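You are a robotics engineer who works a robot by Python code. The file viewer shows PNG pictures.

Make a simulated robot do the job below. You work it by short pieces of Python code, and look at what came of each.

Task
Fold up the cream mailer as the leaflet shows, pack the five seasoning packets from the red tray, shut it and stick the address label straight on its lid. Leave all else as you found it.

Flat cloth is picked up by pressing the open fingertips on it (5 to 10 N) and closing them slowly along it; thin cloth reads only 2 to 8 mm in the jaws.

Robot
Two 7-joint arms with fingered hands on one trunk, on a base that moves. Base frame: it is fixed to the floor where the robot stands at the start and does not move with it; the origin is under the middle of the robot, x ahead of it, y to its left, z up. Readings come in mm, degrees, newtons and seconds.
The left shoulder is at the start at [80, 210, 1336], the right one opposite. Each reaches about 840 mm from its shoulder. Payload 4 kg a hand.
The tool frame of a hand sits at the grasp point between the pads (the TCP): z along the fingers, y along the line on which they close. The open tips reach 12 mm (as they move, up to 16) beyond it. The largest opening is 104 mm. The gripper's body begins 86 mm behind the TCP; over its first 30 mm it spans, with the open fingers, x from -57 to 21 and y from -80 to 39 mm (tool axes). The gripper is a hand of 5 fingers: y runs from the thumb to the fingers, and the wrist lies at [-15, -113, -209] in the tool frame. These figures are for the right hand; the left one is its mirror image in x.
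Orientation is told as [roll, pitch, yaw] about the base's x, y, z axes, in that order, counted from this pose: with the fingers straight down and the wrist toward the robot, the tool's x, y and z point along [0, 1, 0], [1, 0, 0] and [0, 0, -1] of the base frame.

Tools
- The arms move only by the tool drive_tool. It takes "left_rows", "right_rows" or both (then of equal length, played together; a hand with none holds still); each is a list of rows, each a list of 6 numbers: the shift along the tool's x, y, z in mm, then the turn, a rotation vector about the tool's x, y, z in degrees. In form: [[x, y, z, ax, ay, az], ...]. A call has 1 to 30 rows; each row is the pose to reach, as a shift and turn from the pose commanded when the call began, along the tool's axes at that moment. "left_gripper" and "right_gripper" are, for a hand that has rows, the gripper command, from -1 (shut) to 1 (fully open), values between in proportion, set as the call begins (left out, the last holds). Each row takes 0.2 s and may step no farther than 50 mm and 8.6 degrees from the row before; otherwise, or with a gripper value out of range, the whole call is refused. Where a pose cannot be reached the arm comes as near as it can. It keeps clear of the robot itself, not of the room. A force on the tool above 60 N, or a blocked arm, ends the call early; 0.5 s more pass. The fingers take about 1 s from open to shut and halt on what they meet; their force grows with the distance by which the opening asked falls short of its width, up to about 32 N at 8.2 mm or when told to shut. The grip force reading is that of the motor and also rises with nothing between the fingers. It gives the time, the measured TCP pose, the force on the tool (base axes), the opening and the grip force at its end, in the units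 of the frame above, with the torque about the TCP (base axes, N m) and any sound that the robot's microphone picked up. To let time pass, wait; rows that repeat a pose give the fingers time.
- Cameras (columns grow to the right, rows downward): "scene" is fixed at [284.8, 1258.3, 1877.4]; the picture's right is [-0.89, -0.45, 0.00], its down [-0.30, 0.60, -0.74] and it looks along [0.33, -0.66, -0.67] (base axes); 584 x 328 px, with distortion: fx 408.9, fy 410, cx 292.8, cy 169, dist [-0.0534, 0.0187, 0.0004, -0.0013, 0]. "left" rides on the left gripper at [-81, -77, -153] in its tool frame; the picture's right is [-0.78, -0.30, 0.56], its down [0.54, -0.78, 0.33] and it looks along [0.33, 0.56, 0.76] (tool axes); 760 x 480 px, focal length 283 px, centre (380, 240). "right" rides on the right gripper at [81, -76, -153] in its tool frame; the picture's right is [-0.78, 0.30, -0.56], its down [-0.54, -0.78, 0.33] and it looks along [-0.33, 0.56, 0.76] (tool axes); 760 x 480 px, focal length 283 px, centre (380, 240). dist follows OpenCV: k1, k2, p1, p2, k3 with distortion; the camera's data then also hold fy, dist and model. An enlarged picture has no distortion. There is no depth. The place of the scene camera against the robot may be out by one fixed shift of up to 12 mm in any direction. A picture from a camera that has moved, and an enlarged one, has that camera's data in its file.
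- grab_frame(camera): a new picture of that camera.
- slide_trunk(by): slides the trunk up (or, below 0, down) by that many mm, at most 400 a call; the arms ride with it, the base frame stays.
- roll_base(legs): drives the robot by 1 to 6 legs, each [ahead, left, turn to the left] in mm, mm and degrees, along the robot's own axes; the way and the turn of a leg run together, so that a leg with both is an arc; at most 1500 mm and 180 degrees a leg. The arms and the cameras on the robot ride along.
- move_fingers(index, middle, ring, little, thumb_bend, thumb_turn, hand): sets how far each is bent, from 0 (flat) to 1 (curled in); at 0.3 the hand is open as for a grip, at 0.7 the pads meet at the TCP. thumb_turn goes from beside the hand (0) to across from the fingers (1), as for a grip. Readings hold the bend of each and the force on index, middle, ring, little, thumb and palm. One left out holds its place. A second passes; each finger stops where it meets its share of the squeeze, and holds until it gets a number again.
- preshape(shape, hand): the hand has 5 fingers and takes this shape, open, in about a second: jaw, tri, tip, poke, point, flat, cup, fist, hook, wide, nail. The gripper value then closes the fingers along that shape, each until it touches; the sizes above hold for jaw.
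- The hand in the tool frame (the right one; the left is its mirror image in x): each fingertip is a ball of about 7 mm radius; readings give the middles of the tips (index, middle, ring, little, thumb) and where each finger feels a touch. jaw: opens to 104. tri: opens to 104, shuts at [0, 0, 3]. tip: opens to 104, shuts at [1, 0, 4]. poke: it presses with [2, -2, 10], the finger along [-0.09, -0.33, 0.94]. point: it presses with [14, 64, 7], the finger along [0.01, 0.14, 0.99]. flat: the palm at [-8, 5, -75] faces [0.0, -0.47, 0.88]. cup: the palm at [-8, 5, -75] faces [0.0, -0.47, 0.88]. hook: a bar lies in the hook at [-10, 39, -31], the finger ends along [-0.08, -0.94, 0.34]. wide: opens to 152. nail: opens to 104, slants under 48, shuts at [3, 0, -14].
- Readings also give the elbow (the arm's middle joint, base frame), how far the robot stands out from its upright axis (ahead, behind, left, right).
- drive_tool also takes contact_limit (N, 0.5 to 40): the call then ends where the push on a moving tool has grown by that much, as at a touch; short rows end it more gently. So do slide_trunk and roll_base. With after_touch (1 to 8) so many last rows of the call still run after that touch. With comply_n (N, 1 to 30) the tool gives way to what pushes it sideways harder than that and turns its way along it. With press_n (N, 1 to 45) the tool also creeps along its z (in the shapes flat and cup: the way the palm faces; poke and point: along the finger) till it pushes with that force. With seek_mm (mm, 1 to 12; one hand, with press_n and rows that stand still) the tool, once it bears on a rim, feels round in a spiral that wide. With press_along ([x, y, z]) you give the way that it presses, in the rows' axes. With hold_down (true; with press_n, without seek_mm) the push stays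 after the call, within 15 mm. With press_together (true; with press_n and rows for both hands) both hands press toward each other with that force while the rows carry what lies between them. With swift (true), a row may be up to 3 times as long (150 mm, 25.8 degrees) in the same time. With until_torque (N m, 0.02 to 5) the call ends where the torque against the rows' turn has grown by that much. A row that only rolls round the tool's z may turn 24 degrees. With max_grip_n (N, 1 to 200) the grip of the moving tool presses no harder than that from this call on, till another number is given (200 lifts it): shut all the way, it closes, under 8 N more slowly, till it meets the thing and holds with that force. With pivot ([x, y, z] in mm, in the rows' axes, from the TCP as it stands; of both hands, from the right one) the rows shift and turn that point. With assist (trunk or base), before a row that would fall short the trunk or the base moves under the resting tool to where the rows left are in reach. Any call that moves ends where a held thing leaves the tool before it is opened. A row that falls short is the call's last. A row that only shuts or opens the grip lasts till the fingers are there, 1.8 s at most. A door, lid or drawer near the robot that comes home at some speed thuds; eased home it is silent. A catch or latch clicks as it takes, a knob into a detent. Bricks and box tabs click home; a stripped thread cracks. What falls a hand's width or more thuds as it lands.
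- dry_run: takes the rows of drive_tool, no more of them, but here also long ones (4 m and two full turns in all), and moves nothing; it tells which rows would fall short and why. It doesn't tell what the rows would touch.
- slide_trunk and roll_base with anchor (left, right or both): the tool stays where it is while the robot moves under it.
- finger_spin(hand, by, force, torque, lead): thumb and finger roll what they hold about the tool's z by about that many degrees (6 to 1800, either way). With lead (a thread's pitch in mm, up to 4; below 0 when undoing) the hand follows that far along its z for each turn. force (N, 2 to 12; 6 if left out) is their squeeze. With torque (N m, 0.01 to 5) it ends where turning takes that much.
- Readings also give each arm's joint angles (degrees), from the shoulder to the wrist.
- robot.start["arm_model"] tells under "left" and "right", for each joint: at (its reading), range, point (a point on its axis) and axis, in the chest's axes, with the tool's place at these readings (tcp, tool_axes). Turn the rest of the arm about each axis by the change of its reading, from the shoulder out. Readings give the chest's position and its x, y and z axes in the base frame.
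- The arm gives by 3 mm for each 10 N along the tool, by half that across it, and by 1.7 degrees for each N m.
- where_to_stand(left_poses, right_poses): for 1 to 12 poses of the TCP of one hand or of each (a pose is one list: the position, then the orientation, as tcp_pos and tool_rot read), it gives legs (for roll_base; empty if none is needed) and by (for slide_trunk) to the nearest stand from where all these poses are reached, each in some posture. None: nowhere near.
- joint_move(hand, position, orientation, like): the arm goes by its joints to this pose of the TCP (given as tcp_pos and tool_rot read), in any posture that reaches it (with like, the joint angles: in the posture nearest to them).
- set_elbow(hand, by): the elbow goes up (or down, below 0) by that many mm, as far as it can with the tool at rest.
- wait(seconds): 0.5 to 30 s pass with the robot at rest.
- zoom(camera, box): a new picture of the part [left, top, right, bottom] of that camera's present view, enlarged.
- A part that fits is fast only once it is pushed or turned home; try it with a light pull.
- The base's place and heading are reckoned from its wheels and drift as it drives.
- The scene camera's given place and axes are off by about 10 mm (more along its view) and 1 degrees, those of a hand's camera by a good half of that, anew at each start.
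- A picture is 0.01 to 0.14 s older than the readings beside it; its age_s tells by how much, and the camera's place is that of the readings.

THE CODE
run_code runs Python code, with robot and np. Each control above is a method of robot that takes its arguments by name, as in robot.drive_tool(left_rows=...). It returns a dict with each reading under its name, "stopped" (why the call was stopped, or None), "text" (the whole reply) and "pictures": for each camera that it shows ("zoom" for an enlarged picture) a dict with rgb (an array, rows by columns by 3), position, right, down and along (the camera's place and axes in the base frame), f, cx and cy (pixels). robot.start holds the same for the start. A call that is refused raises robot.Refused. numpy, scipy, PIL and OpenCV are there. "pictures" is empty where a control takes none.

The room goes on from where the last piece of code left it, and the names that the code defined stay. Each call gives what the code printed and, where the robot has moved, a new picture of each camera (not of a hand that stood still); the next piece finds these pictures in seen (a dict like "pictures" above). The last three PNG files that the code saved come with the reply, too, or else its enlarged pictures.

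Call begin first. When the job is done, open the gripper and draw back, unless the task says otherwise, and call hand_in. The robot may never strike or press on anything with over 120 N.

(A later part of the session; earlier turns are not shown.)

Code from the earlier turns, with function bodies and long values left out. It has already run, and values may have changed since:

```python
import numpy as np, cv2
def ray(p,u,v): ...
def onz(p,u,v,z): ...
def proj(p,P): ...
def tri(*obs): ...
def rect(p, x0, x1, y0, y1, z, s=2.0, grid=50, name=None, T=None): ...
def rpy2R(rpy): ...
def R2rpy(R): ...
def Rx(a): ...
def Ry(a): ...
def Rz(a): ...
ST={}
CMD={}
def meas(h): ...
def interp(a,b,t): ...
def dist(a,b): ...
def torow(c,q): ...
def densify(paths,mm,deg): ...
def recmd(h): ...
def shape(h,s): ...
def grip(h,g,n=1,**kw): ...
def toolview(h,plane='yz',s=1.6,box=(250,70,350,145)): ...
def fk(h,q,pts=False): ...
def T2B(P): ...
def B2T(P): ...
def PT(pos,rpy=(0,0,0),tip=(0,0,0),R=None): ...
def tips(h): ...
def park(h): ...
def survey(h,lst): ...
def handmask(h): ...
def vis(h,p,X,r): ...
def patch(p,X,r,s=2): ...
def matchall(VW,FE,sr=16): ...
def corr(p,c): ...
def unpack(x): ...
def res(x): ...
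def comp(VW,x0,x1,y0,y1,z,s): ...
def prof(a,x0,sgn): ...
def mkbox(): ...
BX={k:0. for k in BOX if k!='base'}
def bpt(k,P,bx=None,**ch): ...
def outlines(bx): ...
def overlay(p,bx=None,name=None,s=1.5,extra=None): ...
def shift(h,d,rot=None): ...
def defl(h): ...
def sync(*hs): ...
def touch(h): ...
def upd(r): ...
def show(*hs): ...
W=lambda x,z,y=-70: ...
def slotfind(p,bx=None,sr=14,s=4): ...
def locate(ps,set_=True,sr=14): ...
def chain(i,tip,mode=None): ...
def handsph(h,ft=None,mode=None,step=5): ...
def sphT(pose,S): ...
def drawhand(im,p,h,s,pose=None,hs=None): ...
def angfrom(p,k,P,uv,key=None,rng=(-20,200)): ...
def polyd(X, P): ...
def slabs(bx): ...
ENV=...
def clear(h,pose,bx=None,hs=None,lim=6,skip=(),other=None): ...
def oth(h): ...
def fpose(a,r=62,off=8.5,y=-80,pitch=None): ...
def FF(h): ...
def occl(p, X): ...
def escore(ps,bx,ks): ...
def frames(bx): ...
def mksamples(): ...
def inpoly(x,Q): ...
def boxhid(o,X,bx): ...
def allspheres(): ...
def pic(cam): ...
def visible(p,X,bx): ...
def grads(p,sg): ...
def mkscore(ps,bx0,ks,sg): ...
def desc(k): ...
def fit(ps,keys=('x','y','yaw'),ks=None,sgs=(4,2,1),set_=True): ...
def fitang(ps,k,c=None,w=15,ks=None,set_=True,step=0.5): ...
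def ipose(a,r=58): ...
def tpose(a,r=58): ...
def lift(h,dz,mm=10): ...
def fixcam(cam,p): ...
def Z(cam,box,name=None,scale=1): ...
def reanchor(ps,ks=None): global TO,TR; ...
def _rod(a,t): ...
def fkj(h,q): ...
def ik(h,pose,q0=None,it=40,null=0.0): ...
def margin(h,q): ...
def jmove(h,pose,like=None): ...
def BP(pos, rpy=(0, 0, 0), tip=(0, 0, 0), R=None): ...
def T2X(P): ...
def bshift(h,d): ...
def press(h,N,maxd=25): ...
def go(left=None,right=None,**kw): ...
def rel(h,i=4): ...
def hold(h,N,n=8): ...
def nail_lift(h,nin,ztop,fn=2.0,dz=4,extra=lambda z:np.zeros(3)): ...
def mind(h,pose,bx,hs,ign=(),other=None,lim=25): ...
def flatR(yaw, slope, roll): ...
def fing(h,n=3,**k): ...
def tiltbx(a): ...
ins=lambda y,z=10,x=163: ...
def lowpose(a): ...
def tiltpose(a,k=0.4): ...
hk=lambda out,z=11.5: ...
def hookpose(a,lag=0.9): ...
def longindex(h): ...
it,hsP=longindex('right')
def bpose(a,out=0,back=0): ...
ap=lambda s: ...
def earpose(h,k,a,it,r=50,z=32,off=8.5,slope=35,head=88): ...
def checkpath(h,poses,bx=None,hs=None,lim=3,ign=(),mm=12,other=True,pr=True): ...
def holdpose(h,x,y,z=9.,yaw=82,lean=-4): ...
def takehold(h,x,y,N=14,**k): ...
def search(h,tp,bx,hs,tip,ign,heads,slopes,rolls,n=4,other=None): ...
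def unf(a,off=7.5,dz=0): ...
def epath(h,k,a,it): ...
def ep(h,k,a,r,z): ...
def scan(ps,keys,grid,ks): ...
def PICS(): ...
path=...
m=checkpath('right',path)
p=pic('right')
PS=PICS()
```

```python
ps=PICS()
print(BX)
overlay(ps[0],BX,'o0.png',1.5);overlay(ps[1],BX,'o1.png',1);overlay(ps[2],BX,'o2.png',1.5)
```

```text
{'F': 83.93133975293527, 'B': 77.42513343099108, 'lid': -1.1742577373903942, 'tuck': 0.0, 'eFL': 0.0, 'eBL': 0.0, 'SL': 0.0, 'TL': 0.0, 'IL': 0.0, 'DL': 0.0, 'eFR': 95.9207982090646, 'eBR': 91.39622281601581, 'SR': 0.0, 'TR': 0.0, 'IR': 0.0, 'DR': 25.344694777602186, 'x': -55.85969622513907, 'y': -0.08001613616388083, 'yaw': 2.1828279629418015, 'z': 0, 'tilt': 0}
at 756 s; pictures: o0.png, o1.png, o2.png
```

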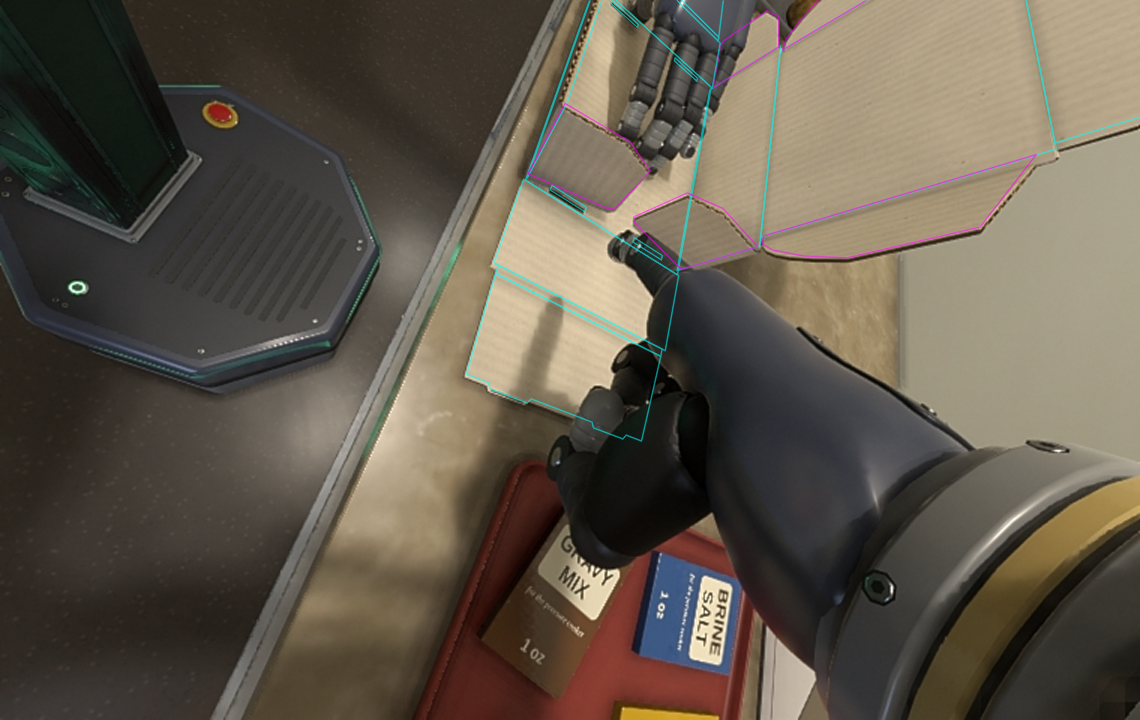

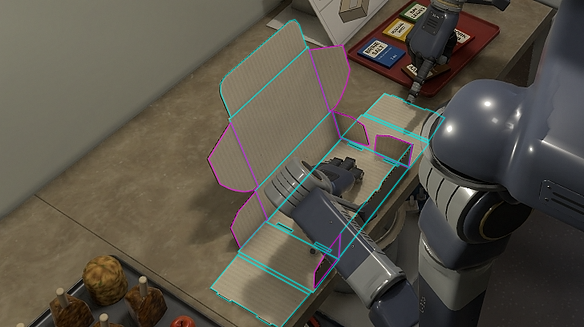

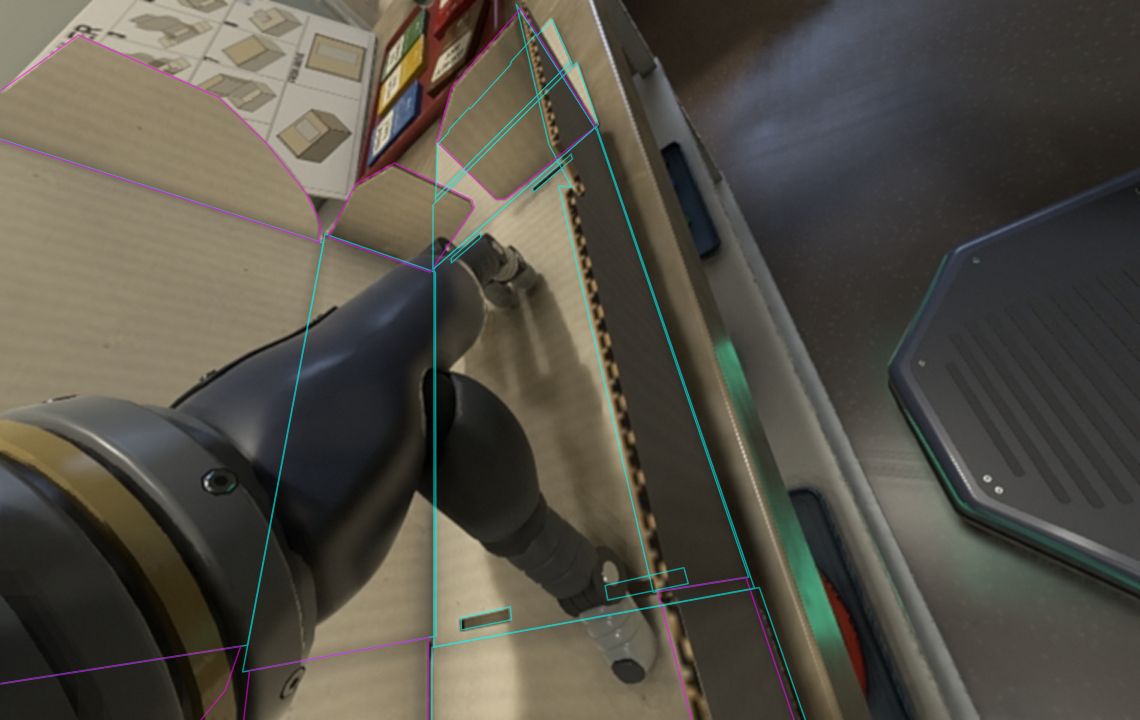

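```python
recmd('left'); 
print(checkpath('left',[shift('left',[0,0,140])],ign=[('*','floor'),('*','SL'),('*','table')]))
lift('left',30,5); lift('left',120,20)
p=shift('left',[0,150,0]); print(checkpath('left',[p])); go(left=p,mm=30)
lift('right',70,20)
shape('right','wide'); grip('right',0.7,4,max_grip_n=200); print(ST['right_fingertips'])
for y in(-15,-22,-28):
  for x in(-20,-12):
    P=[holdpose('right',x,y,150),holdpose('right',x,y,60),holdpose('right',x,y,9)]
    print(x,y,checkpath('right',P,lim=10,ign=[('*','floor'),('*','table')]))
ps=PICS(); overlay(ps[0],BX,'o0.png',1.2);overlay(ps[1],BX,'o1.png',1);overlay(ps[2],BX,'o2.png',1.2)
```

```text
path left 12 min 3 {} ikerr 0.1 q [ 45.  31. -63. 111.  56. -91. -41.]
3
path left 13 min 3 {} ikerr 0.2 q [  66.   33.  -55.  107.   69. -105.  -61.]
3
[[6.3, 71.3, -5.0], [-11.2, 72.7, -3.8], [-26.6, 72.6, -8.7], [-43.7, 67.6, -27.4], [0.4, -71.2, -5.9]]
path right 37 min 0.5 {('md2', 'base'): (0.6, 36), ('th2', 'base'): (0.5, 36), ('rg2', 'base'): (6.5, 36), ('ix2', 'base'): (0.5, 36)} ikerr 0.2 q [ 39.  36. -87.  92.  57. -61. -41.]
-20 -15 0.5
path right 37 min 0.5 {('md2', 'base'): (0.6, 36), ('th2', 'base'): (0.5, 36), ('rg2', 'base'): (6.5, 36), ('ix2', 'base'): (0.5, 36)} ikerr 0.2 q [ 37.  37. -86.  90.  58. -61. -42.]
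-12 -15 0.5
path right 36 min 0.5 {('th2', 'eFR'): (6.2, 30), ('th1', 'eFR'): (6.4, 32), ('md2', 'base'): (0.6, 35), ('th2', 'base'): (0.5, 35), ('rg2', 'base'): (6.5, 35), ('ix2', 'base'): (0.5, 35)} ikerr 0.2 q [ 40.  36. -87.  92.  57. -61. -42.]
-20 -22 0.5
path right 36 min 0.5 {('th2', 'eFR'): (5.4, 30), ('th1', 'eFR'): (5.6, 32), ('md2', 'base'): (0.6, 35), ('th2', 'base'): (0.5, 35), ('rg2', 'base'): (6.5, 35), ('ix2', 'base'): (0.5, 35)} ikerr 0.2 q [ 39.  37. -86.  90.  58. -61. -43.]
-12 -22 0.5
path right 36 min 0.2 {('th2', 'eFR'): (0.2, 30), ('th1', 'eFR'): (0.5, 32), ('md2', 'base'): (0.6, 35), ('th2', 'base'): (0.5, 35), ('rg2', 'base'): (6.5, 35), ('ix2', 'base'): (0.5, 35)} ikerr 0.2 q [ 42.  36. -88.  92.  57. -62. -43.]
-20 -28 0.2
path right 36 min -0.6 {('th2', 'eFR'): (-0.6, 30), ('th1', 'eFR'): (-0.4, 32), ('md2', 'base'): (0.6, 35), ('th2', 'base'): (0.5, 35), ('rg2', 'base'): (6.5, 35), ('ix2', 'base'): (0.5, 35)} ikerr 0.2 q [ 40.  37. -86.  91.  59. -62. -44.]
-12 -28 -0.6
at 766 s; pictures: scene, right, left, o0.png, o1.png, o2.png
```

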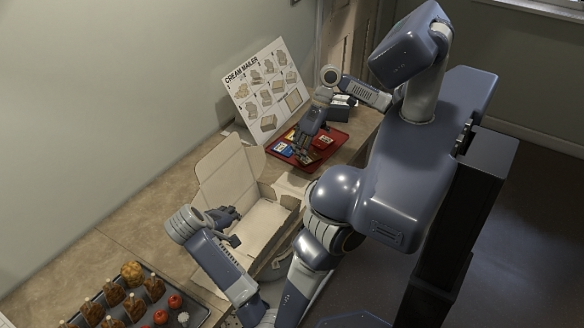

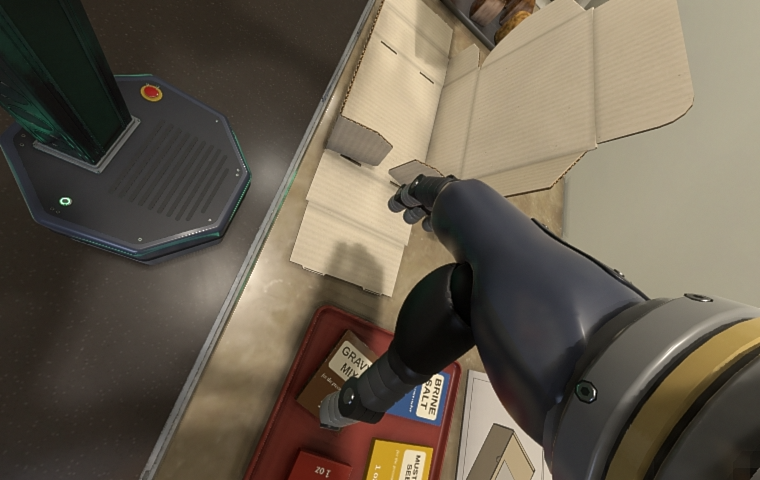

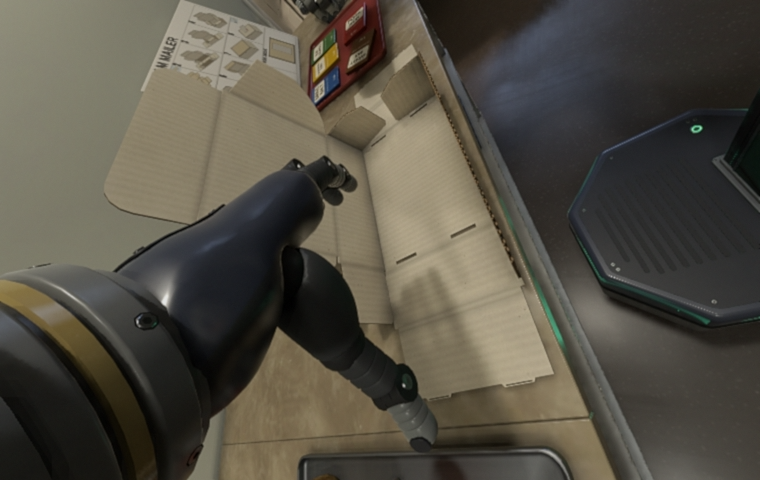

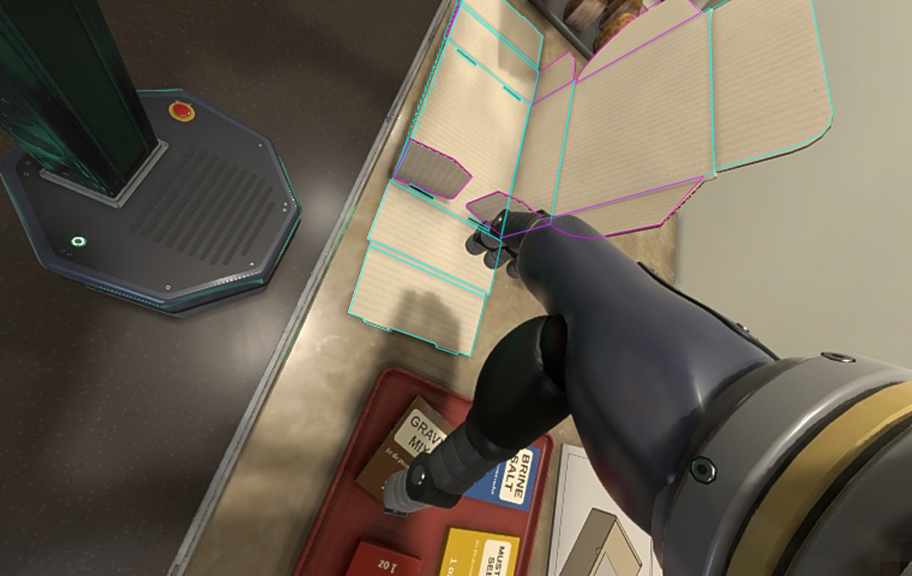

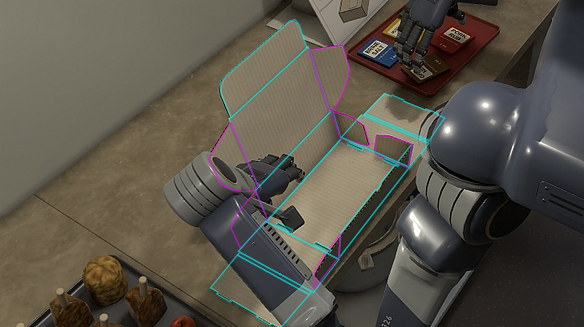

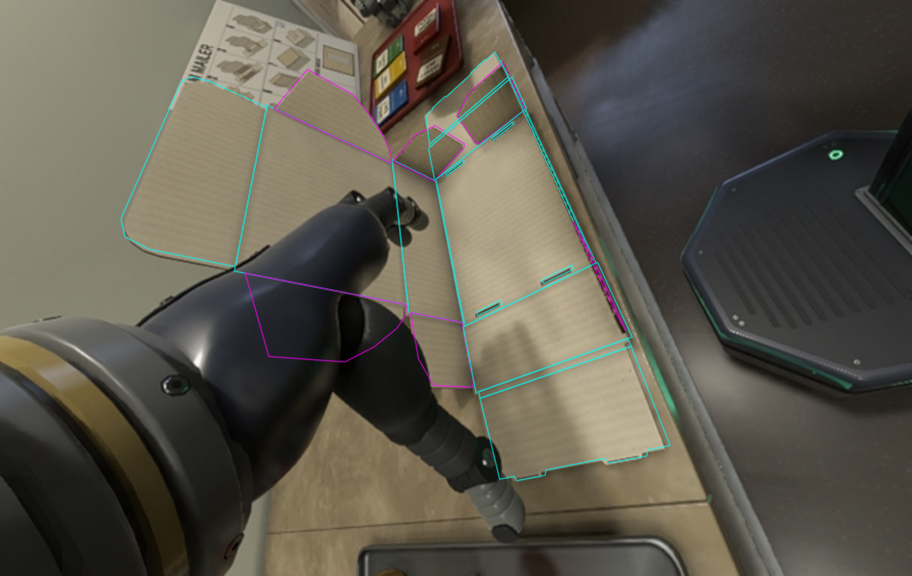

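```python
p=shift('left',[0,30,20]); go(left=p,mm=30)
itL,hsL=longindex('left'); it=itL; print(itL)
go(right=holdpose('right',-18,-18,150),mm=25)
takehold('right',-18,-18,14)
def earplan(h,k,end=123):
    A=[-14,-5]+list(range(5,91,10))+[98,106,114,end]
    P=[]
    for a in A:
        r=np.interp(a,[0,70,120],[44,38,48]); z=np.interp(a,[-14,0,90,123],[26,24,24,19]); P.append(ep(h,k,a,r,z))
    return A,P
def earcheck(h,k,hs):
    A,P=earplan(h,k); ot=oth(h); q=None
    for a,p in zip(A,P):
        bx=dict(BX); bx[k]=max(a,0); q,e=ik(h,p,q)
        print(a,clear(h,p,bx,hs,lim=6,other=ot),round(e,1),round(margin(h,q)))
sv=dict(BX); BX['B']=85
earcheck('left','eBL',hsL); BX.update(sv)
```

```text
fing 3 [[-11.9, 96.3, -24.0], [9.5, -4.3, -47.2], [24.7, -6.5, -55.1], [37.3, -8.0, -61.6], [-6.4, -3.5, -40.9]]
[-11.9  96.3 -24. ]
  !off right [4.8 0.7]
hold right [-1.3 -2.1 13.7] [0.1, 7.0, 0.1, 0.0, 6.8, 0.1]
-14 {('th0', 'roast2'): 5.9, ('th1', 'roast2'): 5.9} 0.0 29
-5 {('ix2', 'eBL'): 1.4, ('ix1', 'eBL'): -0.5, ('ix0', 'eBL'): 0.4} 0.2 28
5 {('ix2', 'eBL'): -1.1, ('ix1', 'eBL'): -2.0, ('ix0', 'eBL'): -0.5} 0.2 28
15 {('ix2', 'eBL'): 0.0, ('ix1', 'eBL'): 1.5, ('ix0', 'eBL'): 3.9} 0.2 27
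25 {('ix2', 'eBL'): 0.0, ('ix1', 'eBL'): 4.0} 0.2 27
35 {('ix2', 'eBL'): -0.0} 0.2 27
45 {('ix2', 'eBL'): -0.0} 0.2 26
55 {('ix2', 'eBL'): 0.0} 0.1 26
65 {('ix2', 'eBL'): 0.0} 0.1 26
75 {('ix2', 'eBL'): -0.0} 0.1 26
85 {('ix2', 'eBL'): 0.0} 0.1 26
98 {('ix2', 'eBL'): 0.0} 0.2 26
106 {('ix2', 'eBL'): -0.0} 0.1 27
114 {('ix2', 'eBL'): 0.0} 0.1 27
123 {('ix2', 'eBL'): 0.0} 0.1 28
at 782 s; pictures: scene, right, left
```

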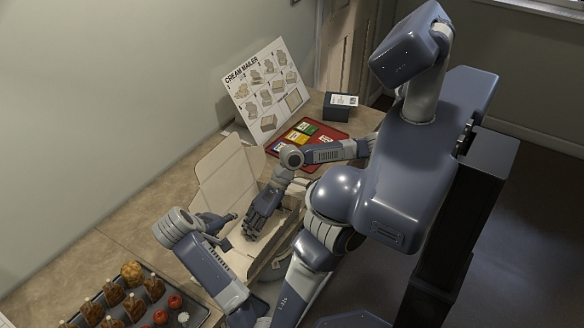

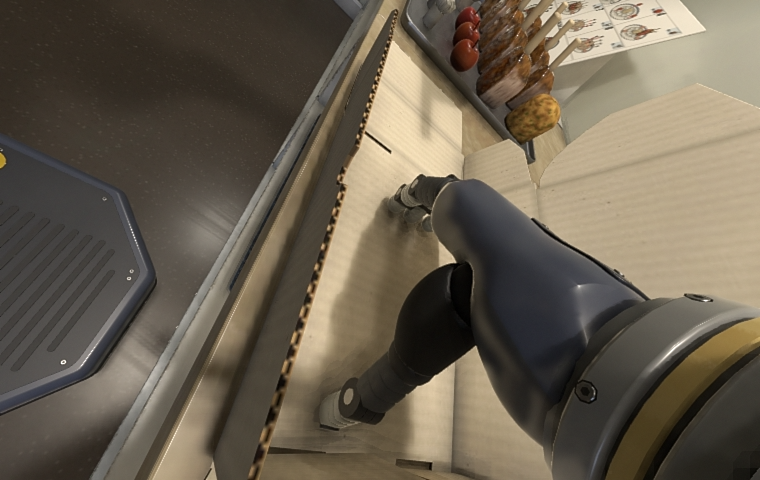

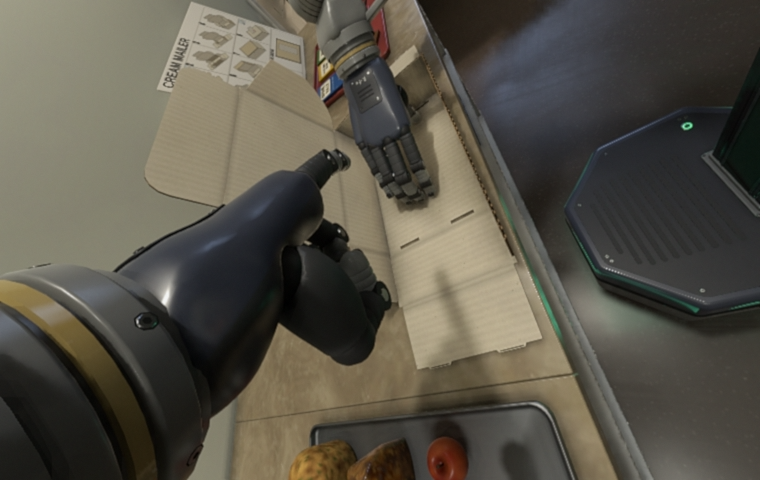

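```python
for sl in(42,48,54):
  for hd in(88,80,75):
    p=earpose('left','eBL',-14,itL,r=44,z=26,slope=sl,head=hd); q,e=ik('left',p)
    print(sl,hd,clear('left',p,BX,hsL,lim=16,other=oth('left')),round(margin('left',q)))
print(ENV)
```

```text
42 88 {('ix2', 'eBL'): 6.0, ('ix1', 'eBL'): 2.2, ('ix0', 'eBL'): 2.2, ('ix2', 'table'): 15.2, ('th0', 'roast2'): 4.1, ('th1', 'roast2'): 4.1} 29
42 80 {('ix2', 'eBL'): 4.0, ('ix1', 'eBL'): -2.0, ('ix0', 'eBL'): -2.0, ('ix2', 'table'): 15.2} 31
42 75 {('ix2', 'eBL'): 2.7, ('ix1', 'eBL'): -4.6, ('ix0', 'eBL'): -4.6, ('ix2', 'table'): 15.2} 32
48 88 {('ix2', 'eBL'): 5.7, ('ix1', 'eBL'): 1.9, ('ix0', 'eBL'): 2.1, ('ix2', 'table'): 15.2, ('th0', 'roast2'): 9.0, ('th1', 'roast2'): 9.0} 29
48 80 {('ix2', 'eBL'): 3.9, ('ix1', 'eBL'): -1.5, ('ix0', 'eBL'): -1.5, ('ix2', 'table'): 15.2} 30
48 75 {('ix2', 'eBL'): 2.8, ('ix1', 'eBL'): -3.7, ('ix0', 'eBL'): -3.7, ('ix2', 'table'): 15.2} 30
54 88 {('ix2', 'eBL'): 5.5, ('ix1', 'eBL'): 1.5, ('ix0', 'eBL'): 2.0, ('ix2', 'table'): 15.2, ('th0', 'roast2'): 15.6, ('th1', 'roast2'): 15.6} 27
54 80 {('ix2', 'eBL'): 4.0, ('ix1', 'eBL'): -1.2, ('ix0', 'eBL'): -1.1, ('ix2', 'table'): 15.2} 28
54 75 {('ix2', 'eBL'): 3.0, ('ix1', 'eBL'): -2.9, ('ix0', 'eBL'): -2.9, ('ix2', 'table'): 15.2} 28
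{'table': ([-145.5, -790, -900], [400, 2000, 0]), 'wall': ([394, -2000, -900], [900, 2000, 2000]), 'roast': ([-70, 298, 0], [230, 800, 20]), 'roast2': ([30, 305, 0], [230, 800, 100]), 'tray': ([-90, -600, 0], [165, -305, 16]), 'leaflet': ([178, -730, 0], [400, -305, 150]), 'leaflet2': ([255, -730, 150], [400, -305, 275])}
at 782 s; pictures: none, as the robot has not moved
```

```python
p0=earpose('left','eBL',-19,itL,r=44,z=26,slope=56,head=88)
up=(p0[0]+np.array([0,0,90.]),p0[1])
cur=CMD['left']; 
print(B2T(p0[0]) if False else '', clear('left',p0,BX,hsL,lim=16))
m=checkpath('left',[up,p0],BX,hsL,lim=12)
if m>2:
    go(left=[up],mm=25); r=go(left=[p0],mm=10,hold=1); print(r['stopped'],FF('left'))
ps=PICS(); overlay(ps[2],BX,'o2.png',1.5)
```

```text
{('ix2', 'eBL'): 8.9, ('ix1', 'eBL'): 4.6, ('ix0', 'eBL'): 4.6, ('ix2', 'table'): 14.4}
path left 19 min -7.9 {('ix2', 'DL'): (-7.9, 10), ('ix1', 'DL'): (-6.2, 11), ('ix0', 'DL'): (-1.5, 12), ('ix2', 'eBL'): (4.1, 16), ('ix1', 'eBL'): (4.1, 16), ('ix0', 'eBL'): (4.6, 18)} ikerr 0.2 q [ 45.  55. -68.  65.  65. -87. -73.]
at 782 s; pictures: o2.png
```

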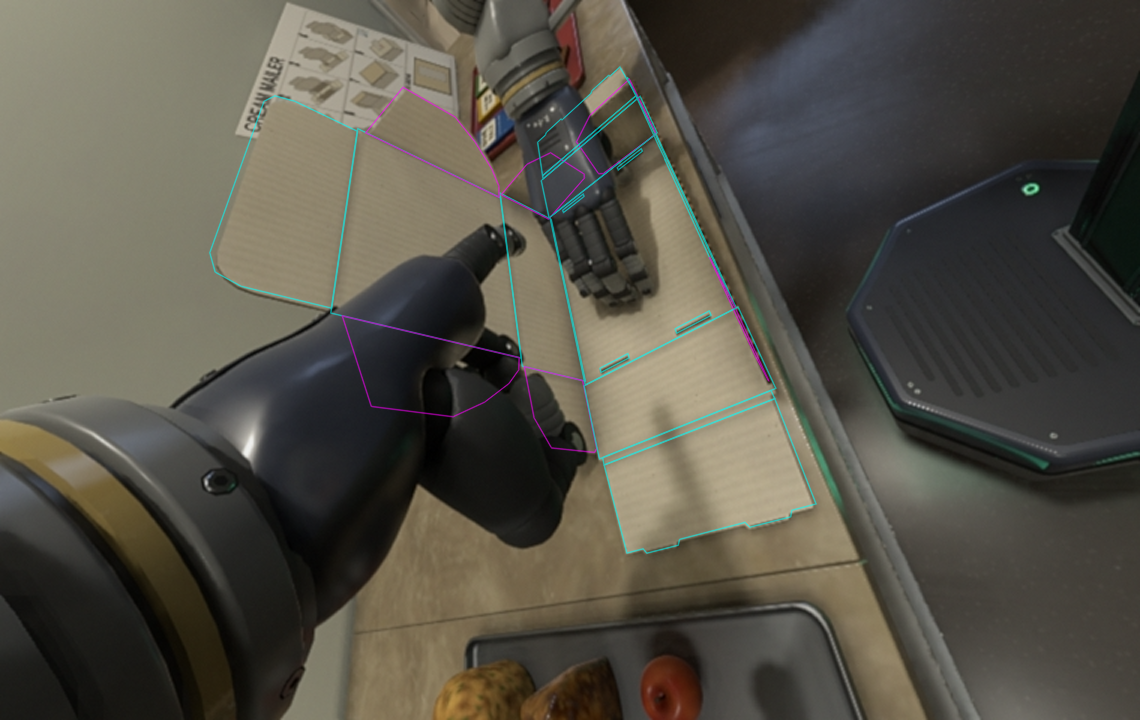

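```python
def bsh(p,d): 
    v=Rz(BX['yaw']-5.22)@np.array(d,float); return (p[0]+v,p[1])
best=[]
for dy in(20,28,36):
  for dz in(50,70):
    for sl in(56,64):
        pa=earpose('left','eBL',-19,itL,r=44,z=26,slope=sl,head=88)
        P=[bsh(pa,[-50,dy+8,110]),bsh(pa,[0,dy+8,dz+20]),bsh(pa,[0,dy,dz-25]),pa]
        print(dy,dz,sl,end=' '); m=checkpath('left',P,BX,hsL,lim=10)
```

```text
20 50 56 path left 21 min 4.6 {('ix2', 'eBL'): (5.6, 18), ('th2', 'roast2'): (9.4, 16), ('th1', 'roast2'): (7.0, 17), ('ix1', 'eBL'): (4.6, 20), ('ix0', 'eBL'): (4.6, 20)} ikerr 0.2 q [ 45.  55. -68.  65.  65. -87. -73.]
20 50 64 path left 21 min 4.1 {('ix2', 'eBL'): (5.4, 18), ('ix1', 'eBL'): (4.1, 20), ('ix0', 'eBL'): (4.1, 20)} ikerr 0.2 q [ 43.  58. -71.  68.  61. -90. -66.]
20 70 56 path left 22 min 4.6 {('ix2', 'eBL'): (5.1, 19), ('ix1', 'eBL'): (4.6, 21), ('ix0', 'eBL'): (4.6, 21)} ikerr 0.2 q [ 45.  55. -68.  65.  65. -87. -73.]
20 70 64 path left 22 min 4.1 {('ix2', 'eBL'): (4.9, 19), ('ix1', 'eBL'): (4.1, 21), ('ix0', 'eBL'): (4.1, 21)} ikerr 0.2 q [ 43.  58. -71.  68.  61. -90. -66.]
28 50 56 path left 23 min -0.3 {('th2', 'roast2'): (1.6, 17), ('th1', 'roast2'): (-0.3, 18), ('ix2', 'eBL'): (6.2, 20), ('ix1', 'eBL'): (4.6, 22), ('th0', 'roast2'): (9.4, 19), ('ix0', 'eBL'): (4.6, 22)} ikerr 0.2 q [ 45.  55. -68.  65.  65. -87. -73.]
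28 50 64 path left 22 min 4.1 {('ix2', 'eBL'): (6.0, 19), ('ix1', 'eBL'): (4.1, 21), ('ix0', 'eBL'): (4.1, 21)} ikerr 0.2 q [ 43.  58. -71.  68.  61. -90. -66.]
28 70 56 path left 23 min 4.6 {('th2', 'roast2'): (7.9, 17), ('th1', 'roast2'): (7.9, 17), ('ix2', 'eBL'): (5.4, 20), ('ix1', 'eBL'): (4.6, 22), ('ix0', 'eBL'): (4.6, 22)} ikerr 0.2 q [ 45.  55. -68.  65.  65. -87. -73.]
28 70 64 path left 22 min 4.1 {('ix2', 'eBL'): (5.1, 19), ('ix1', 'eBL'): (4.1, 21), ('ix0', 'eBL'): (4.1, 21)} ikerr 0.2 q [ 43.  58. -71.  68.  61. -90. -66.]
36 50 56 path left 23 min -7.7 {('th2', 'roast2'): (-5.3, 17), ('th1', 'roast2'): (-7.7, 18), ('ix2', 'eBL'): (6.3, 20), ('ix1', 'eBL'): (4.6, 22), ('th0', 'roast2'): (6.4, 20), ('ix0', 'eBL'): (4.6, 22)} ikerr 0.2 q [ 45.  55. -68.  65.  65. -87. -73.]
36 50 64 path left 23 min 4.1 {('ix2', 'eBL'): (6.1, 20), ('th2', 'roast2'): (4.3, 18), ('th1', 'roast2'): (4.3, 18), ('ix1', 'eBL'): (4.1, 22), ('ix0', 'eBL'): (4.1, 22)} ikerr 0.2 q [ 42.  58. -71.  68.  61. -90. -66.]
36 70 56 path left 23 min 2.6 {('th2', 'roast2'): (2.6, 18), ('th1', 'roast2'): (2.6, 18), ('ix2', 'eBL'): (5.8, 20), ('ix1', 'eBL'): (4.6, 22), ('ix0', 'eBL'): (4.6, 22)} ikerr 0.2 q [ 45.  55. -68.  65.  65. -87. -73.]
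36 70 64 path left 23 min 4.1 {('ix2', 'eBL'): (5.5, 20), ('ix1', 'eBL'): (4.1, 22), ('ix0', 'eBL'): (4.1, 22)} ikerr 0.2 q [ 43.  58. -71.  68.  61. -90. -66.]
at 782 s; pictures: none, as the robot has not moved
```

```python
pa=earpose('left','eBL',-19,itL,r=44,z=26,slope=62,head=88)
P=[bsh(pa,[-50,30,110]),bsh(pa,[0,30,85]),bsh(pa,[0,20,40]),pa]
m=checkpath('left',P,BX,hsL,lim=10)
if m>3:
    go(left=P[:2],mm=20); r=go(left=P[2:],mm=8,hold=1); print(r['stopped'],FF('left'))
ps=PICS(); overlay(ps[2],BX,'o2.png',1.5)
```

```text
path left 21 min 4.3 {('ix2', 'eBL'): (5.1, 18), ('ix1', 'eBL'): (4.3, 20), ('ix0', 'eBL'): (4.3, 20)} ikerr 0.2 q [ 43.  57. -71.  67.  62. -89. -68.]
None [ 0.5  0.  -0.4]
at 787 s; pictures: scene, left, o2.png
```

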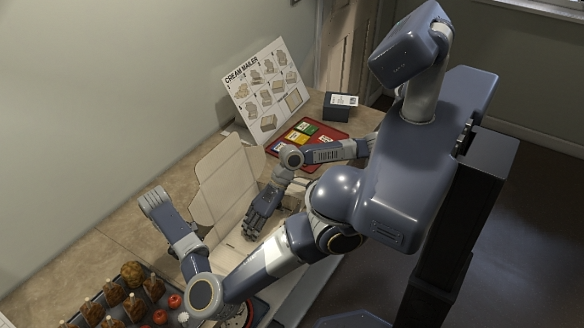

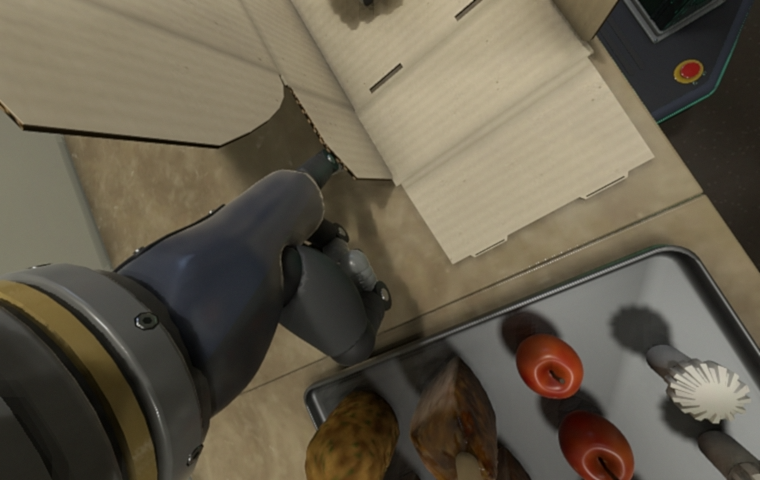

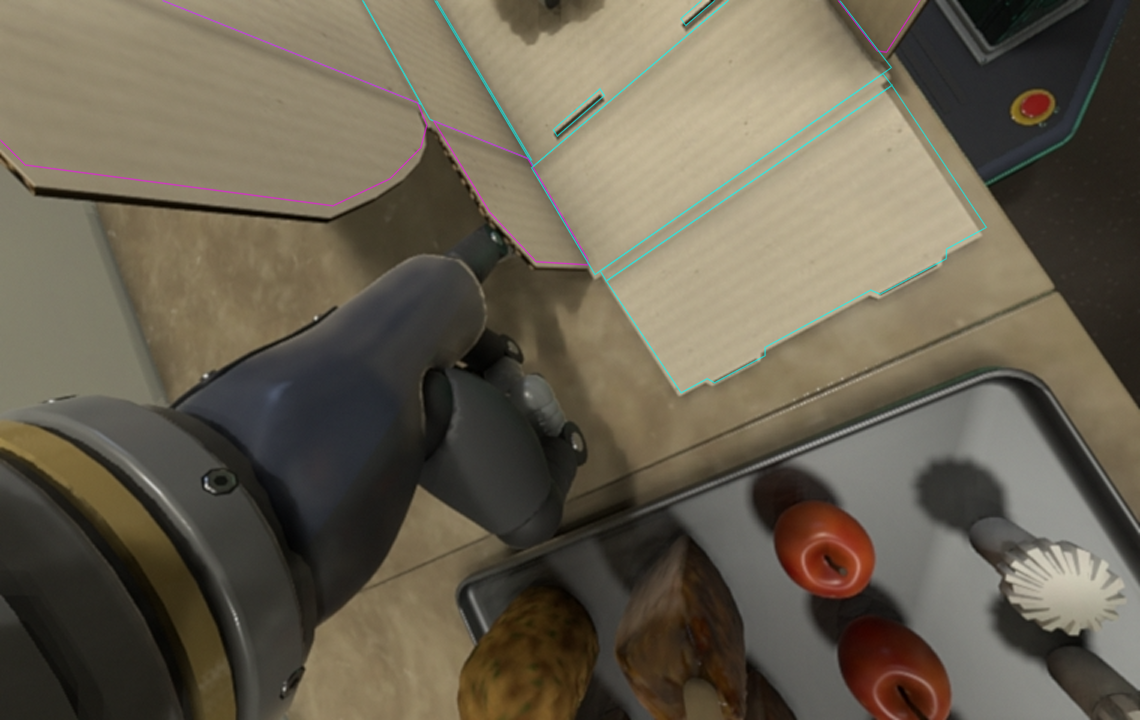

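```python
sv=dict(BX)
def earP(h,k,itx,A,sl0=62,wall=None):
    P=[]
    for a in A:
        r=np.interp(a,[0,70,120],[44,38,48]); z=np.interp(a,[-14,0,90,123],[26,24,24,19]); sl=np.interp(a,[-19,20],[sl0,42])
        P.append(earpose(h,k,a,itx,r=r,z=z,slope=sl))
    return P
BX['B']=86
A=[-8]+list(range(2,91,11))+[98,106,114,123]
P=earP('left','eBL',itL,A); ot=oth('left'); ok=True
for a,p in zip(A,P):
    bx=dict(BX); bx['eBL']=max(a,0); c=clear('left',p,bx,hsL,lim=8,other=ot); c={k:v for k,v in c.items() if k[1]!='eBL'}
    if c: print(a,c)
    if c and min(c.values())<2: ok=False
if ok:
    f0=FF('left')
    r=go(left=P[:6],mm=7,hold=1); print(r['stopped'],FF('left')-f0)
    r=go(left=P[6:],mm=6,hold=1); print(r['stopped'],FF('left')-f0,ST['left_fingertips'][0])
    upd(robot.wait(seconds=7)); print(FF('left')-f0)
    ps=PICS(); bx=dict(BX); bx['eBL']=120; overlay(ps[0],bx,'o0.png',1.5)
    r=go(left=earP('left','eBL',itL,[110,98,86,74]),mm=8,hold=2)
BX.update(sv); BX['eBL']=92
ps=PICS(); overlay(ps[2],BX,'o2.png',1.5); overlay(ps[1],BX,'o1.png',1.5)
```

```text
None [0.3 0.6 0.9]
None [-0.8 -0.3  0.9] [-2.4, 100.0, -29.4]
[-0.9  0.4  0.5]
at 805 s; pictures: scene, left, o0.png, o2.png, o1.png
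```

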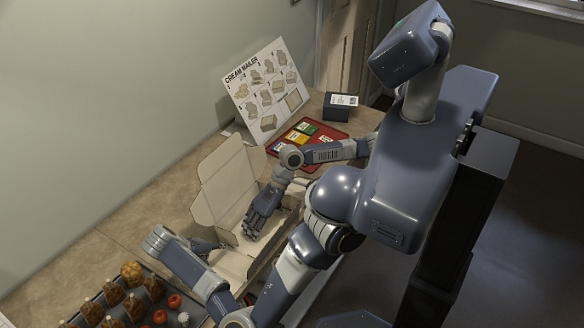

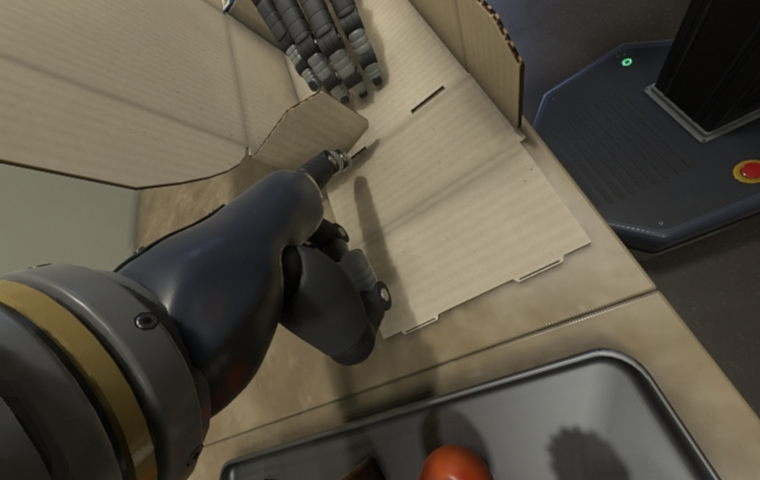

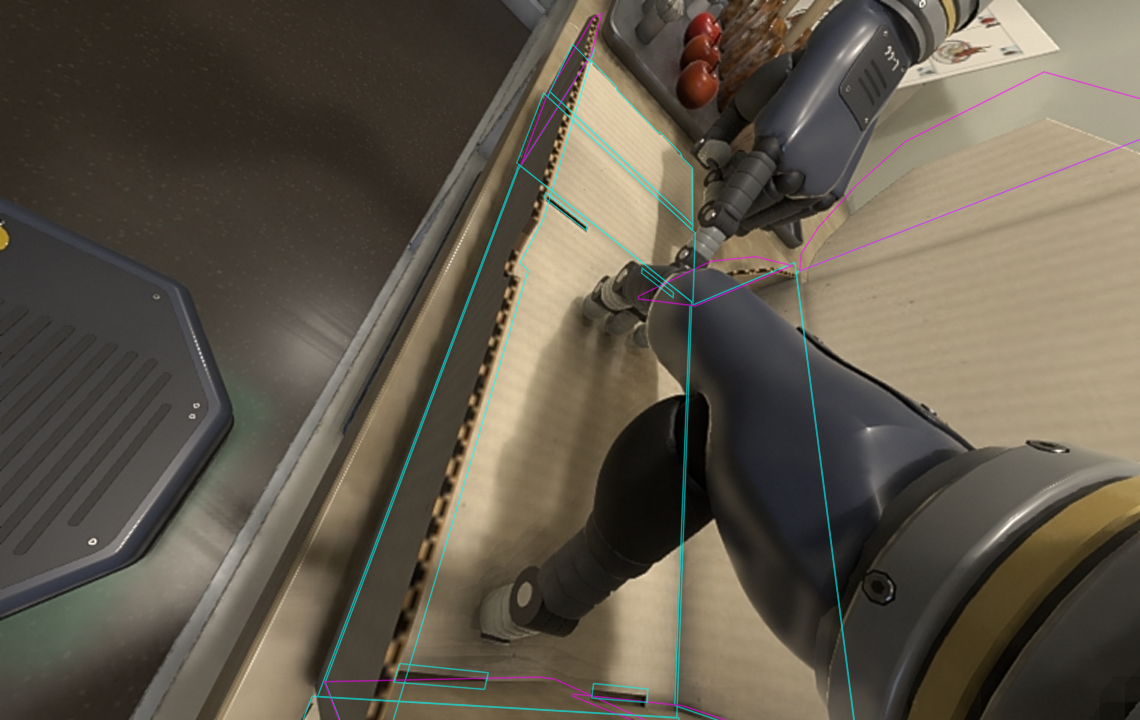

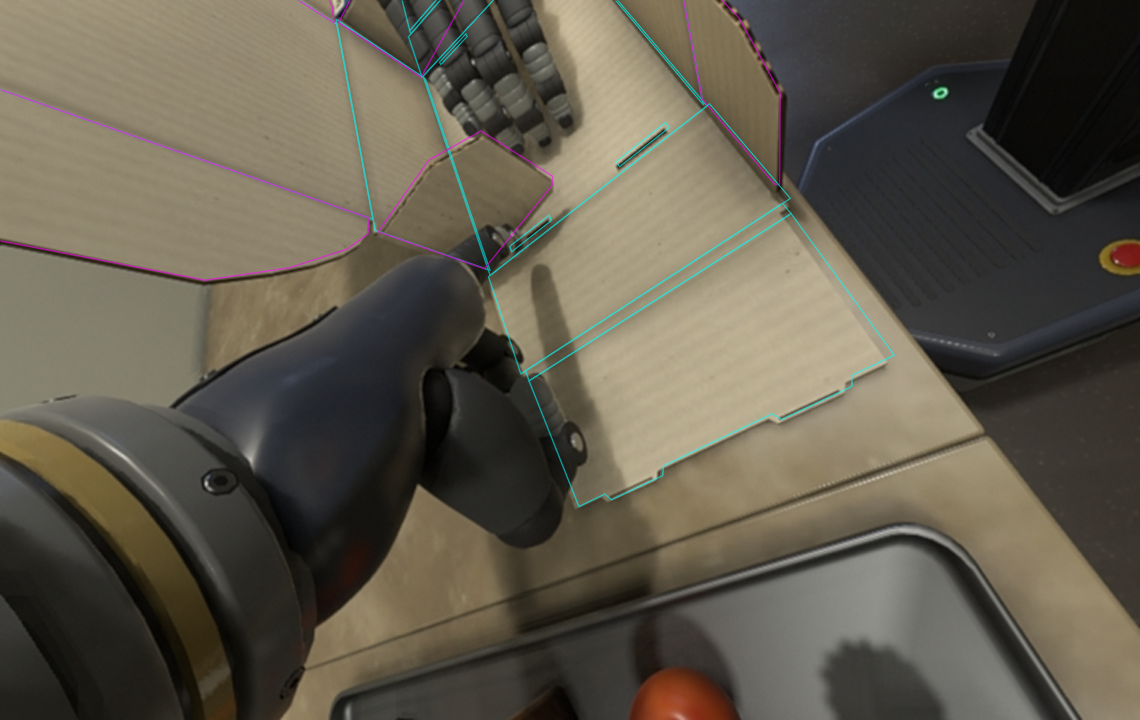

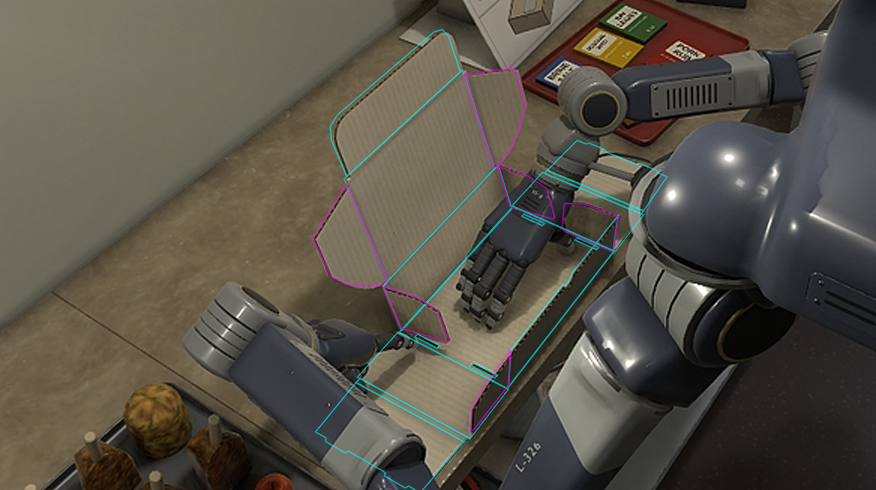

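```python
BX['eBL']=93
pa=earpose('left','eFL',-17,itL,r=44,z=26,slope=42,head=88)
print(clear('left',pa,BX,hsL,lim=16,other=oth('left')))
c=CMD['left']
P=[bsh(c,[-10,30,20]),bsh(c,[-30,50,75]),bsh(pa,[-4,8,78]),bsh(pa,[-4,4,30]),pa]
m=checkpath('left',P,BX,hsL,lim=10)
sv=dict(BX); BX['F']=88
earcheck('left','eFL',hsL); BX.update(sv)
print(np.round(ST['left_joint angles']))
```

```text
{('ix2', 'eFL'): 9.9, ('ix1', 'eFL'): 7.9, ('ix0', 'eFL'): 8.0}
path left 28 min 7.9 {('ix1', 'eFL'): (7.9, 27), ('ix2', 'eFL'): (9.9, 27), ('ix0', 'eFL'): (8.0, 27)} ikerr 0.2 q [101.  32. -92. 102.  62. -97. -84.]
-14 {} 0.0 7
-5 {('ix2', 'eFL'): 2.3, ('ix1', 'eFL'): 1.2, ('ix0', 'eFL'): 2.5} 0.3 10
5 {('ix2', 'eFL'): -0.2, ('ix1', 'eFL'): -0.2, ('ix0', 'eFL'): 1.5} 0.0 12
15 {('ix2', 'eFL'): 0.0, ('ix1', 'eFL'): 2.4, ('ix0', 'eFL'): 5.8} 0.3 15
25 {('ix2', 'eFL'): -0.0, ('ix1', 'eFL'): 4.8} 0.2 18
35 {('ix2', 'eFL'): 0.0} 0.2 20
45 {('ix2', 'eFL'): 0.0} 0.2 21
55 {('ix2', 'eFL'): 0.0} 0.1 21
65 {('ix2', 'eFL'): -0.0} 0.1 22
75 {('ix2', 'eFL'): 0.0} 0.1 22
85 {('ix2', 'eFL'): -0.0} 0.1 23
98 {('ix2', 'eFL'): 0.0} 0.2 24
106 {('ix2', 'eFL'): -0.0} 0.1 24
114 {('ix2', 'eFL'): 0.0} 0.1 25
123 {('ix2', 'eFL'): 0.0} 0.1 25
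[ 60.  46. -72.  76.  72. -87. -78.]
at 805 s; pictures: none, as the robot has not moved
```

```python
for sl in (42,50,58,66):
    pa=earpose('left','eFL',-17,itL,r=44,z=26,slope=sl,head=88); q,e=ik('left',pa); print(sl,q.round(),round(margin('left',q)),clear('left',pa,BX,hsL,lim=12))
pa=earpose('left','eFL',-16,itL,r=44,z=26,slope=56,head=88)
P=[bsh(c,[-10,30,20]),bsh(c,[-30,50,75]),bsh(pa,[-4,8,78]),bsh(pa,[-4,4,30]),pa]
m=checkpath('left',P,BX,hsL,lim=10)
if m>4:
    r=go(left=P[:3],mm=18,hold=2); print(r['stopped'],np.round(ST['left_joint angles']))
    r=go(left=P[3:],mm=10,hold=1); print(r['stopped'],np.round(ST['left_joint angles']))
ps=PICS(); overlay(ps[2],BX,'o2.png',1.5)
```

```text
42 [101.  31. -92. 102.  61. -98. -84.] 6 {('ix2', 'eFL'): 9.9, ('ix1', 'eFL'): 7.9, ('ix0', 'eFL'): 8.0}
50 [ 97.  34. -94. 108.  57. -98. -76.] 10 {('ix2', 'eFL'): 9.7, ('ix1', 'eFL'): 7.4, ('ix0', 'eFL'): 7.9}
58 [ 91.  37. -95. 112.  52. -99. -66.] 16 {('ix2', 'eFL'): 9.4, ('ix1', 'eFL'): 7.0, ('ix0', 'eFL'): 7.5}
66 [  83.   41.  -95.  115.   48. -102.  -56.] 13 {('ix2', 'eFL'): 9.2, ('ix1', 'eFL'): 6.5, ('ix0', 'eFL'): 6.8}
path left 28 min 6.4 {('ix2', 'eFL'): (8.8, 27), ('ix1', 'eFL'): (6.4, 27), ('ix0', 'eFL'): (7.0, 27)} ikerr 0.2 q [ 92.  39. -96. 111.  55. -97. -67.]
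None [ 85.  56. -87. 118.  74. -99. -55.]
None [  90.   48. -100.  111.   62.  -90.  -62.]
at 810 s; pictures: scene, left, o2.png
```

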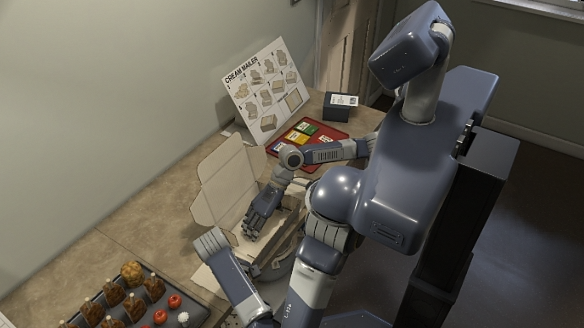

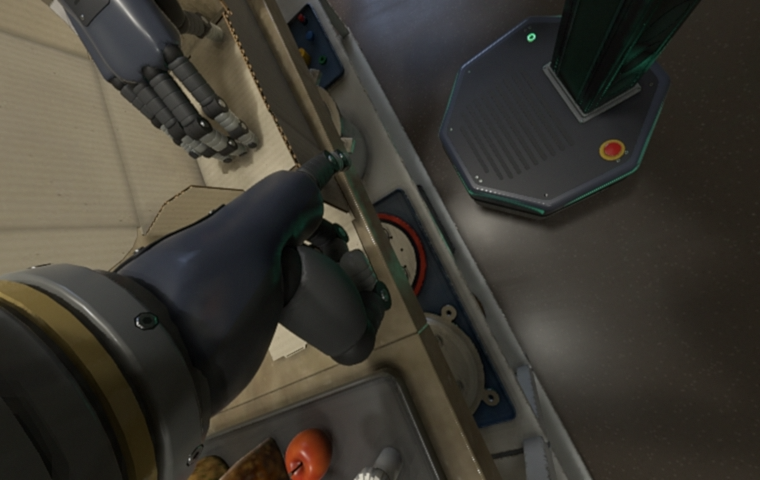

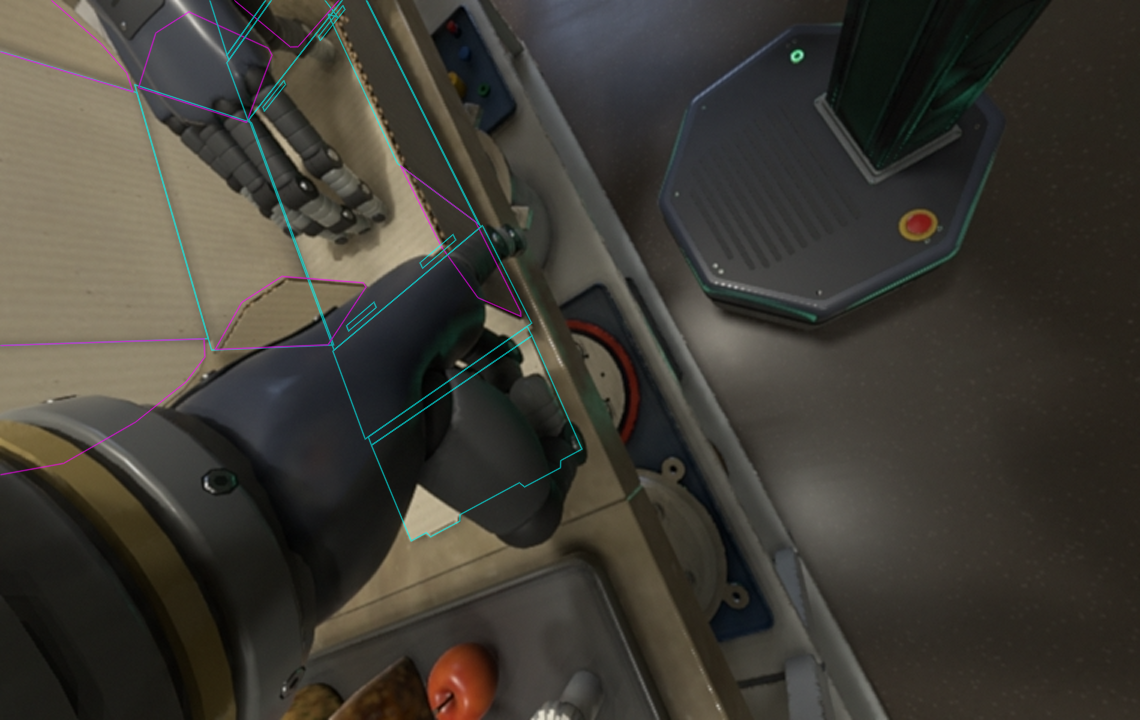

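```python
sv=dict(BX); BX['F']=88
A=[-8]+list(range(2,91,11))+[98,106,114,123]
P=earP('left','eFL',itL,A,sl0=56); ot=oth('left'); ok=True
for a,p in zip(A,P):
    bx=dict(BX); bx['eFL']=max(a,0); c=clear('left',p,bx,hsL,lim=8,other=ot); c={k:v for k,v in c.items() if k[1]!='eFL'}
    if c: print(a,c)
    if c and min(c.values())<2: ok=False
if ok:
    f0=FF('left')
    r=go(left=P[:6],mm=7,hold=1); print(r['stopped'],FF('left')-f0)
    r=go(left=P[6:],mm=6,hold=1); print(r['stopped'],FF('left')-f0,ST['left_fingertips'][0])
    upd(robot.wait(seconds=7)); print(FF('left')-f0)
    r=go(left=earP('left','eFL',itL,[110,98,86,74]),mm=8,hold=2)
    go(left=bsh(CMD['left'],[20,50,60]),mm=15,hold=2)
BX.update(sv); BX['eFL']=94
ps=PICS(); overlay(ps[2],BX,'o2.png',1.5); overlay(ps[1],BX,'o1.png',1.5); overlay(ps[0],BX,'o0.png',1.5)
```

```text
None [-0.4  1.6  0.1]
None [0.5 0.2 0.1] [-12.7, 89.1, -17.5]
[ 0.9  0.8 -0.6]
at 829 s; pictures: scene, left, o2.png, o1.png, o0.png
```

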